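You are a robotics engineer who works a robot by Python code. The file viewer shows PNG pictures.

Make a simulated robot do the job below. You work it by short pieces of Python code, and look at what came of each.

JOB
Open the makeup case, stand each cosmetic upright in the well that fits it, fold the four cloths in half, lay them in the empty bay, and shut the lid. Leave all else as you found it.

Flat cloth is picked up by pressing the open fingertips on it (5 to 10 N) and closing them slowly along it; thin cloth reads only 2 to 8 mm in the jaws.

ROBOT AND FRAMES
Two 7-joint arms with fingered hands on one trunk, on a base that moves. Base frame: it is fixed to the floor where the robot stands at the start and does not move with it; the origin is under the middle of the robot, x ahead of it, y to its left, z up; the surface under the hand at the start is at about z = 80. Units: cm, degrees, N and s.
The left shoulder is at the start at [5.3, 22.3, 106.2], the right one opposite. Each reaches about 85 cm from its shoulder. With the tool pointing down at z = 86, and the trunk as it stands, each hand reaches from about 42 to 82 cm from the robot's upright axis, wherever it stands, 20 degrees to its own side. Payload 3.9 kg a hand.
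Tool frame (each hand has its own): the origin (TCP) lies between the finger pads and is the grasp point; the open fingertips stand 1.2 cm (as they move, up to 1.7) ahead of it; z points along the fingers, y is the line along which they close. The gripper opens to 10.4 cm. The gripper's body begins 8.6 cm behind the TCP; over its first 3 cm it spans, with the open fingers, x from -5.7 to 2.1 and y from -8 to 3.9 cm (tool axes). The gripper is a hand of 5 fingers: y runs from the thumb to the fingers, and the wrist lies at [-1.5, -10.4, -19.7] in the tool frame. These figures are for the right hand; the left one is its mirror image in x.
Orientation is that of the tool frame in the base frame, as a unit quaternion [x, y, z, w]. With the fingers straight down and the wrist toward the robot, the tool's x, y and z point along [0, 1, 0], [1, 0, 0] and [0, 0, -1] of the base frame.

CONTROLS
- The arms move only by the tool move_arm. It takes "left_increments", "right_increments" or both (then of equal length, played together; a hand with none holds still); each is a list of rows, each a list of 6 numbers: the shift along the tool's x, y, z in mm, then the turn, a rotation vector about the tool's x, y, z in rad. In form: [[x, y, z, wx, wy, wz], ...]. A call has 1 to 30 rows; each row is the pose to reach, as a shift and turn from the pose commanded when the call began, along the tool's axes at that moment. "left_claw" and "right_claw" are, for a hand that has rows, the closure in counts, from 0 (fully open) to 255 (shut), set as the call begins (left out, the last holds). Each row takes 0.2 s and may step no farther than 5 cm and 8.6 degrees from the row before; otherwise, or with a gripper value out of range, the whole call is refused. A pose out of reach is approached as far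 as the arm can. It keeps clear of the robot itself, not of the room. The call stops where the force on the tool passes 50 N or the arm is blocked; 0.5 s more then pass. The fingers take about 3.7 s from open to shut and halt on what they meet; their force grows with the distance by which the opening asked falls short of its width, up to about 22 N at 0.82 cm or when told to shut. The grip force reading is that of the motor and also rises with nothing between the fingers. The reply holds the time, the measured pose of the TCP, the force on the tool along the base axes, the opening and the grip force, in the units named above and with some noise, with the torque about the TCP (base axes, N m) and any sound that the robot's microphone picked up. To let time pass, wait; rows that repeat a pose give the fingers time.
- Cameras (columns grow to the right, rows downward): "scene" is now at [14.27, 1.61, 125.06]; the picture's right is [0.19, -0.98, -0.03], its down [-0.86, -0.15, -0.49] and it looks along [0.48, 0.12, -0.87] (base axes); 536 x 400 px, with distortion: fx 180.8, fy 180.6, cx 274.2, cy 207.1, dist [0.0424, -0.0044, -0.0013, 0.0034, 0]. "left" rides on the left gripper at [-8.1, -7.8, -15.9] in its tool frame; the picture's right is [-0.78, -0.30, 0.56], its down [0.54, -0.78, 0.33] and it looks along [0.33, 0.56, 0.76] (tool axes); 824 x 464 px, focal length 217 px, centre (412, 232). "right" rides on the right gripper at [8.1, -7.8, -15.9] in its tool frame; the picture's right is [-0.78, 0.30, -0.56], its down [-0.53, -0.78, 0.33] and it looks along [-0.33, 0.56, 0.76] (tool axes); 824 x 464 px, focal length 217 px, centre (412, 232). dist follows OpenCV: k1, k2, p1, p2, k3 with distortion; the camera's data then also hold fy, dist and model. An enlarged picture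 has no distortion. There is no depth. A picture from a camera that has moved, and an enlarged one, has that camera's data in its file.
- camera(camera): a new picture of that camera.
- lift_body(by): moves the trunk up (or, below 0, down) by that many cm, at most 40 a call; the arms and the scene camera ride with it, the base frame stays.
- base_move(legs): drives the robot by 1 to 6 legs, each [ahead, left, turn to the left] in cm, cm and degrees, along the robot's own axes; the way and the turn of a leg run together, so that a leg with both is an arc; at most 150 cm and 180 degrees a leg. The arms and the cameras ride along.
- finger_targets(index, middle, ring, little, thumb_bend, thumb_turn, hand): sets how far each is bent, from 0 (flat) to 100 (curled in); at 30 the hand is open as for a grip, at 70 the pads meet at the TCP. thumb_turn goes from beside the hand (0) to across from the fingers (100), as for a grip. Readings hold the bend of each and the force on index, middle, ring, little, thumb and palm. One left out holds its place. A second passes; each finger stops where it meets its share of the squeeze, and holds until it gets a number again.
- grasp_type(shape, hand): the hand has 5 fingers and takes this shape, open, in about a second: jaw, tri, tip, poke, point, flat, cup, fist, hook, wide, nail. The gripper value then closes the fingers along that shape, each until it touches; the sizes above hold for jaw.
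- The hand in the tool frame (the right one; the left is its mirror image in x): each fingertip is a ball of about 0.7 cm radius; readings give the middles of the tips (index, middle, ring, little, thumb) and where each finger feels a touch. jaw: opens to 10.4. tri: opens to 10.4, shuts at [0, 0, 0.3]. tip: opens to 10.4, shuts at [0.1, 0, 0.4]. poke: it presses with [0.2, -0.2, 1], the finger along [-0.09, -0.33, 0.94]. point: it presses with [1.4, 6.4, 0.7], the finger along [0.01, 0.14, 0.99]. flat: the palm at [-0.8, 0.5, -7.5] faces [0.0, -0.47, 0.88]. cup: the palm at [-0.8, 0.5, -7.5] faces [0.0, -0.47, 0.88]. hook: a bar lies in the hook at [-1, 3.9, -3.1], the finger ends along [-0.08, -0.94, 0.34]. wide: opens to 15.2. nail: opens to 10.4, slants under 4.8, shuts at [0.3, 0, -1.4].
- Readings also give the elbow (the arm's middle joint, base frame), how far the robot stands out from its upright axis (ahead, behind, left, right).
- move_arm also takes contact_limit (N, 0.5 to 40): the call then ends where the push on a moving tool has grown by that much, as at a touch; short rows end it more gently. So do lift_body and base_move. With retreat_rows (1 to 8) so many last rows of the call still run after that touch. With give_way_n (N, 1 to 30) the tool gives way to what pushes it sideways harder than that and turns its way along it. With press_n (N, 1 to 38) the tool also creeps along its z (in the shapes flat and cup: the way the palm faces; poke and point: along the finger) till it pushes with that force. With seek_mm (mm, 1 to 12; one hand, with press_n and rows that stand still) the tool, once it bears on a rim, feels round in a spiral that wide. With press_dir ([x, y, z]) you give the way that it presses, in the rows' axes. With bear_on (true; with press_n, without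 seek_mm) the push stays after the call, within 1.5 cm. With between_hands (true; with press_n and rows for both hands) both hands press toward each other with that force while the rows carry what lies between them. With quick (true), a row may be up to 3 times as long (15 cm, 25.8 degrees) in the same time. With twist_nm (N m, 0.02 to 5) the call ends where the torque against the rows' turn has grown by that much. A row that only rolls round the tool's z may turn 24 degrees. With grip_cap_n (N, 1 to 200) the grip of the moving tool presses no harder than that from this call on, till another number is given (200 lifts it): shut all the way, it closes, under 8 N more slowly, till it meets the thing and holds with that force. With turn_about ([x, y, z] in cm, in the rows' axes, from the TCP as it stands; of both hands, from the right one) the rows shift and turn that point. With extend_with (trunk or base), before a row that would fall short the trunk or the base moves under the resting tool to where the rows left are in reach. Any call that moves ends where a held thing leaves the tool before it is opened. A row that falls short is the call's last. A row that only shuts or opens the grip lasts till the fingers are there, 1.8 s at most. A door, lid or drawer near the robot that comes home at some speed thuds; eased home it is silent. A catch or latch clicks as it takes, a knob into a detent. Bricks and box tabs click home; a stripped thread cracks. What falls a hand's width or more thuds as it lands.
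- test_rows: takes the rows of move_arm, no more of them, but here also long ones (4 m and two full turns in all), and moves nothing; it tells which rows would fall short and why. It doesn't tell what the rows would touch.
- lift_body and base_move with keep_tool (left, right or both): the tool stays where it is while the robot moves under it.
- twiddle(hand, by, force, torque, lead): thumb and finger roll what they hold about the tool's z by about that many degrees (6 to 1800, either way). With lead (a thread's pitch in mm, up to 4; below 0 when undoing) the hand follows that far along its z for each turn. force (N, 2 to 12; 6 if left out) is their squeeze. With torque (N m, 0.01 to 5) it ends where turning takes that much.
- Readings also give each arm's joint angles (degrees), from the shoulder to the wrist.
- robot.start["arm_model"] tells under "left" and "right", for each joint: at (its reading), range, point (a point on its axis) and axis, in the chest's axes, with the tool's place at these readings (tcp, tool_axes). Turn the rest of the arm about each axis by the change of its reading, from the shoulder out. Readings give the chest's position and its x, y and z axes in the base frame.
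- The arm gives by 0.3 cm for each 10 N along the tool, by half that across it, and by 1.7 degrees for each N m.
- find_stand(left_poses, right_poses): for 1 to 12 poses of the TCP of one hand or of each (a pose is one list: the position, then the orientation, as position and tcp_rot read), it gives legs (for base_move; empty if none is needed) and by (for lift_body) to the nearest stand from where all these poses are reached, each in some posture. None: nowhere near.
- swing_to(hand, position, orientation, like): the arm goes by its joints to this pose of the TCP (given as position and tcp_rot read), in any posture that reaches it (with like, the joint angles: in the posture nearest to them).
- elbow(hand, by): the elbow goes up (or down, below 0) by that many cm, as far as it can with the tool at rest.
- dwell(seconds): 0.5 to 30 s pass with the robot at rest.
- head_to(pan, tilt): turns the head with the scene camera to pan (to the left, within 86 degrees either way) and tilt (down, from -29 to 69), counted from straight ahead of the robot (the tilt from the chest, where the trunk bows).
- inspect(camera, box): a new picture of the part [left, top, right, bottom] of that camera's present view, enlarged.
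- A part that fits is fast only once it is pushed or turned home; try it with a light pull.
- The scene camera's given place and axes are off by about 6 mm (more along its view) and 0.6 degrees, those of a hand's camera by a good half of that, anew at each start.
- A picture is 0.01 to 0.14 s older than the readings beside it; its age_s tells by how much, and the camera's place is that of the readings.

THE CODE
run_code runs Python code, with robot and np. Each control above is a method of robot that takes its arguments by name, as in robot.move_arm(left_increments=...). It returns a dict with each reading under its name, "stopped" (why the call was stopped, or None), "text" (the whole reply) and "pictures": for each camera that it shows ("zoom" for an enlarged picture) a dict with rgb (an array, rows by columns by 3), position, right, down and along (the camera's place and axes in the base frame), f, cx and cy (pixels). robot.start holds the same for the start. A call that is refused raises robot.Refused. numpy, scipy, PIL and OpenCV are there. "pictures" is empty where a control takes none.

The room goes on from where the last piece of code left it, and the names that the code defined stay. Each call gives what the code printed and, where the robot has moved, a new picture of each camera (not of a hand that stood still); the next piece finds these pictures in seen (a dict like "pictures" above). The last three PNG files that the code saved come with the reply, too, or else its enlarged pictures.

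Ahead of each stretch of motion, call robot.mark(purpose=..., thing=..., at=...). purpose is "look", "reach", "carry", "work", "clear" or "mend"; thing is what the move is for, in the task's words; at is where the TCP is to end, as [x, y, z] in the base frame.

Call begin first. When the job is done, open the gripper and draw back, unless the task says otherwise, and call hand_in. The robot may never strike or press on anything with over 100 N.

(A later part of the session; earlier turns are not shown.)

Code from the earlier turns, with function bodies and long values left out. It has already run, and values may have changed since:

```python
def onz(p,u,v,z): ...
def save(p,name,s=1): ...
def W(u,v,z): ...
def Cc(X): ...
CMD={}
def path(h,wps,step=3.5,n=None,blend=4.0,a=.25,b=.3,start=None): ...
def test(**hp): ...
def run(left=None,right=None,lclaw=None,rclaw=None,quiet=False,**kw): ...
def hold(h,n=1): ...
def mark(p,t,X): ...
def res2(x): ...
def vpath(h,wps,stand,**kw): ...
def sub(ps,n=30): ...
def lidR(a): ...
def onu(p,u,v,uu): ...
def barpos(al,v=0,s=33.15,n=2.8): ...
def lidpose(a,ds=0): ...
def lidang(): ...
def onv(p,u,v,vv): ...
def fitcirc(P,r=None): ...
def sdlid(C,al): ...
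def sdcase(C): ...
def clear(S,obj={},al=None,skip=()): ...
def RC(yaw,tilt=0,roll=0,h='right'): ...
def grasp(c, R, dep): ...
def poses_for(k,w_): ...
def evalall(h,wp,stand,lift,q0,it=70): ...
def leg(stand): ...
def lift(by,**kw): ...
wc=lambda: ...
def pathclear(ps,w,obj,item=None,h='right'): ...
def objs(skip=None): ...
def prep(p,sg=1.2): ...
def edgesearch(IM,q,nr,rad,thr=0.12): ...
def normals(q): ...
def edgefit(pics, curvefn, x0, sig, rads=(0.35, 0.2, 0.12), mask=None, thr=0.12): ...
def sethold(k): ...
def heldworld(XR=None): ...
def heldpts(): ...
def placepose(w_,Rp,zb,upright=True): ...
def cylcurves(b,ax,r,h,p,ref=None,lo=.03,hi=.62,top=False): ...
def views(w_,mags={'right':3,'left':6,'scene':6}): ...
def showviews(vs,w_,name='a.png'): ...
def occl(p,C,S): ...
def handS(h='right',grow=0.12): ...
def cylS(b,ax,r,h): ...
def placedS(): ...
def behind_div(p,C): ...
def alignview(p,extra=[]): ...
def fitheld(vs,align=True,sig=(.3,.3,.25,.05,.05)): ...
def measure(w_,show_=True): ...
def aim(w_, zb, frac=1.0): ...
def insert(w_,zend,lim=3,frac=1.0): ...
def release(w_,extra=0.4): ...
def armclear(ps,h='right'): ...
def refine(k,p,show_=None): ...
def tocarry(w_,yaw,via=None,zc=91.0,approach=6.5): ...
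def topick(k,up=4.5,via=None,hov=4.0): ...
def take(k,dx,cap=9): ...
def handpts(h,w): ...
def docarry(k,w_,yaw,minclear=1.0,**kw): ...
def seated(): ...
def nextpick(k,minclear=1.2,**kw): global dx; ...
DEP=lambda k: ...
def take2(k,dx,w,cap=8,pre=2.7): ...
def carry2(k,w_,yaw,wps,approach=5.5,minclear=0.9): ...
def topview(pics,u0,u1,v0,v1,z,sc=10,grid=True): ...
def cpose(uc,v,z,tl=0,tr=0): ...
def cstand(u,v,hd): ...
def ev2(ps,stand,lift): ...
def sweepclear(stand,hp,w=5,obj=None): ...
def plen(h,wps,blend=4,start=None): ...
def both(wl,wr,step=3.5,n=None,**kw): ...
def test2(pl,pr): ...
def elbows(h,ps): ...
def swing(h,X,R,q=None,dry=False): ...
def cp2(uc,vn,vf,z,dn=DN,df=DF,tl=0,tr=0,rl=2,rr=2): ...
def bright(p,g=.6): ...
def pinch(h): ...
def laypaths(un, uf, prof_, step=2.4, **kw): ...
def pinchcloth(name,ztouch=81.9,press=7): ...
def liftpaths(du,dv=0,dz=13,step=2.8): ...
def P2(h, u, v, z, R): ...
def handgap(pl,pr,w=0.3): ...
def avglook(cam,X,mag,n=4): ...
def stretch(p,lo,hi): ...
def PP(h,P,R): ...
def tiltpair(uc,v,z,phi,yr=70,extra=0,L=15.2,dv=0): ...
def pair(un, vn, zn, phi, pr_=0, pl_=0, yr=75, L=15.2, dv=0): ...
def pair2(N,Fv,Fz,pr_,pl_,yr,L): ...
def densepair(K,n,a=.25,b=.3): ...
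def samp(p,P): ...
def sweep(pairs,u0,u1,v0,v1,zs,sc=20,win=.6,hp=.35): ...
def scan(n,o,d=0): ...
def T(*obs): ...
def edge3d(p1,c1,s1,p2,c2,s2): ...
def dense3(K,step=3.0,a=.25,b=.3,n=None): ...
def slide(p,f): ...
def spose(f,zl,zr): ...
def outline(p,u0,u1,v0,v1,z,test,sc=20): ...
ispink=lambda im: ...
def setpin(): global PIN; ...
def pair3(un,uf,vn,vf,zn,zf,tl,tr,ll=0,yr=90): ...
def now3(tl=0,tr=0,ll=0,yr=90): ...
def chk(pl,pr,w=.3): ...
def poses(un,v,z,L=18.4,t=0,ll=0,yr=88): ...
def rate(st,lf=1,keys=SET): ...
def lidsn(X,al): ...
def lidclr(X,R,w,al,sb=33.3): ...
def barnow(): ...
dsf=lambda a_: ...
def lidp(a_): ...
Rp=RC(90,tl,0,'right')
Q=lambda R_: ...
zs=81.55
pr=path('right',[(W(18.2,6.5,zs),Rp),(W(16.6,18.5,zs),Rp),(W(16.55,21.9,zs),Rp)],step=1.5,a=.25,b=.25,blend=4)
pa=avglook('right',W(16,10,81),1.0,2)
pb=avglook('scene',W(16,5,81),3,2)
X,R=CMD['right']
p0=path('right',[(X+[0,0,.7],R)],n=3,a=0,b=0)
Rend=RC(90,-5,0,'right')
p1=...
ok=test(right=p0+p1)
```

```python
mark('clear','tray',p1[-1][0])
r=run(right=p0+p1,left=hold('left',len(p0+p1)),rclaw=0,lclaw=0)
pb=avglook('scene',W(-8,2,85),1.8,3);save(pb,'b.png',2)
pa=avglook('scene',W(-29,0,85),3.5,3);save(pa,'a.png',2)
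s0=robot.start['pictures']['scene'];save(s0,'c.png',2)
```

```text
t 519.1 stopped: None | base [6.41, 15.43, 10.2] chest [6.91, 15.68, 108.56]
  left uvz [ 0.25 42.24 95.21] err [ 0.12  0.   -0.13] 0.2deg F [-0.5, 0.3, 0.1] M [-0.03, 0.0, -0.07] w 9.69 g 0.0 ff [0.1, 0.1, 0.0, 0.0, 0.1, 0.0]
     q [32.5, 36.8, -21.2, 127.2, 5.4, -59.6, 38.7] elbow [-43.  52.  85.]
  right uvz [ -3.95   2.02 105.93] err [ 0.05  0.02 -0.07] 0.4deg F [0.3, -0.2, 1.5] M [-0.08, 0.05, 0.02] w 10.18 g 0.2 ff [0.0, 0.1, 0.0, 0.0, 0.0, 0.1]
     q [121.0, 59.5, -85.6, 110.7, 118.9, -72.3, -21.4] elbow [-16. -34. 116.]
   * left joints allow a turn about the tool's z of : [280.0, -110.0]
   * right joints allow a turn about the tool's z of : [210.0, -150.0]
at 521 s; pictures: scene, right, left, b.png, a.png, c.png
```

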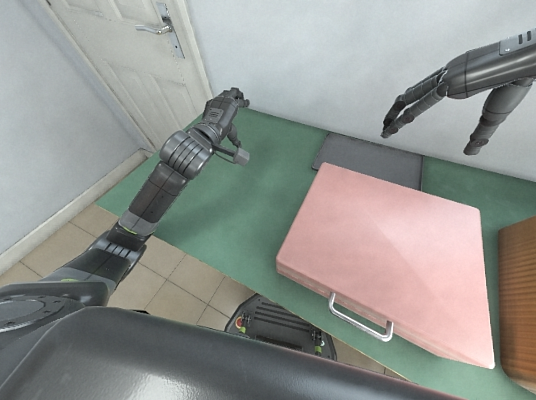

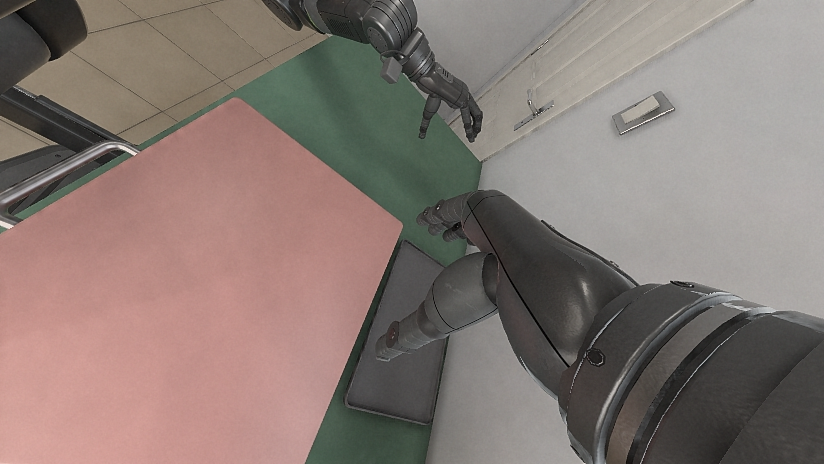

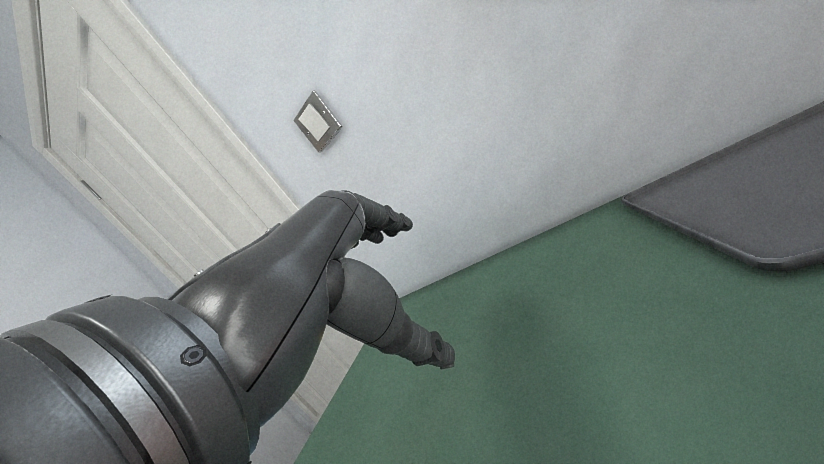

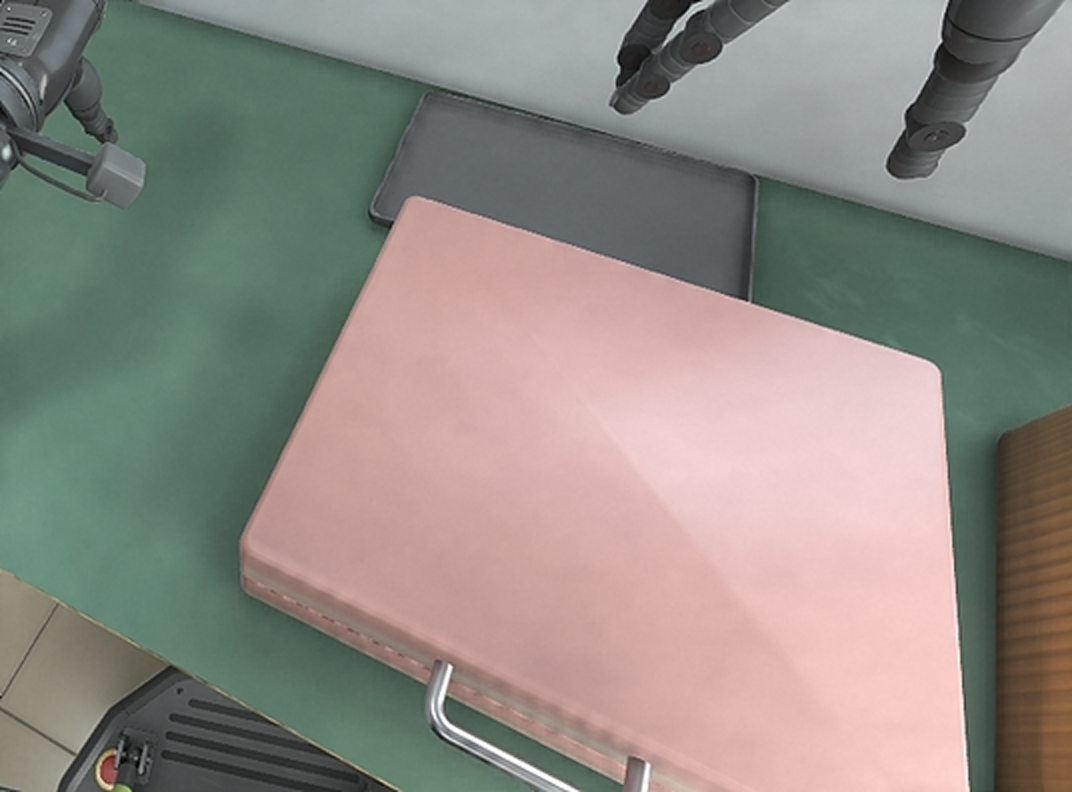

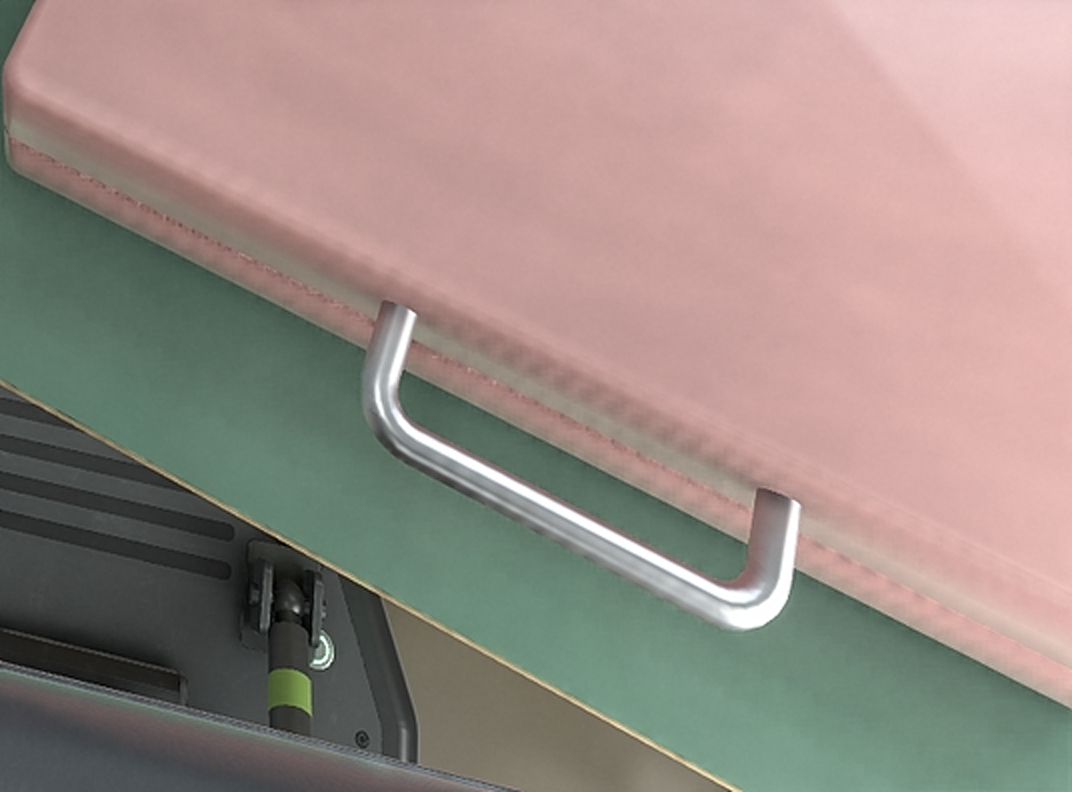

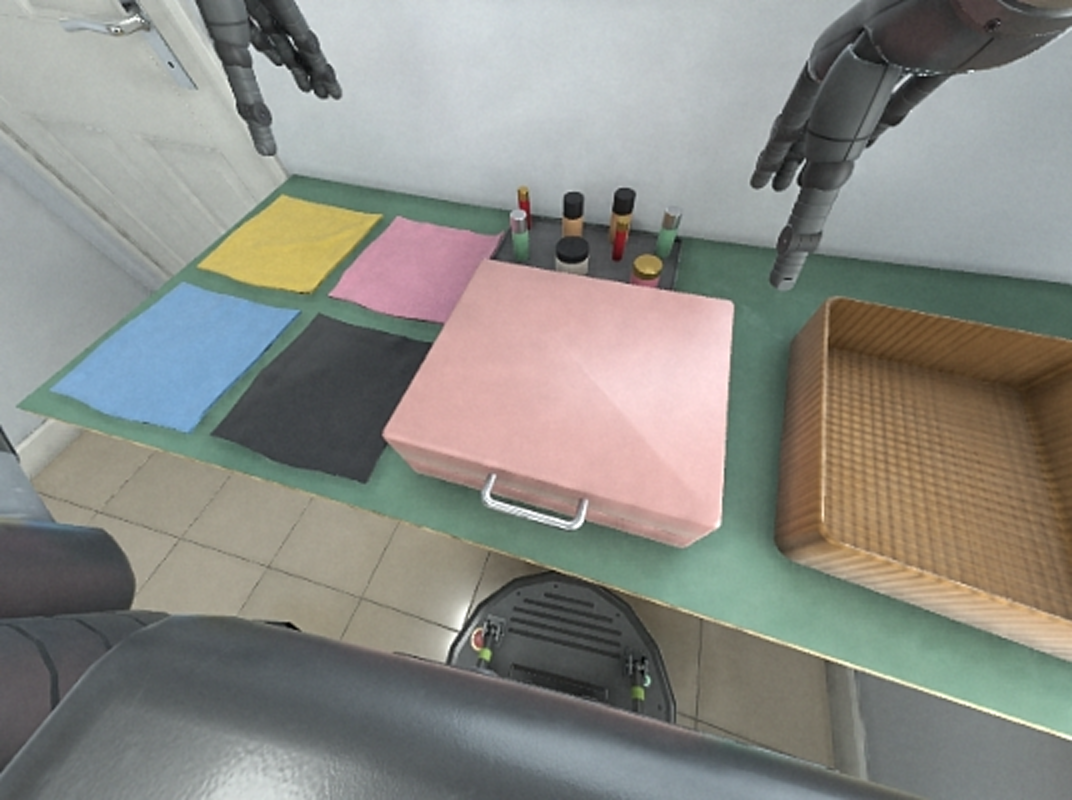

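Request:
hand_in()

```text
Handed in.
```

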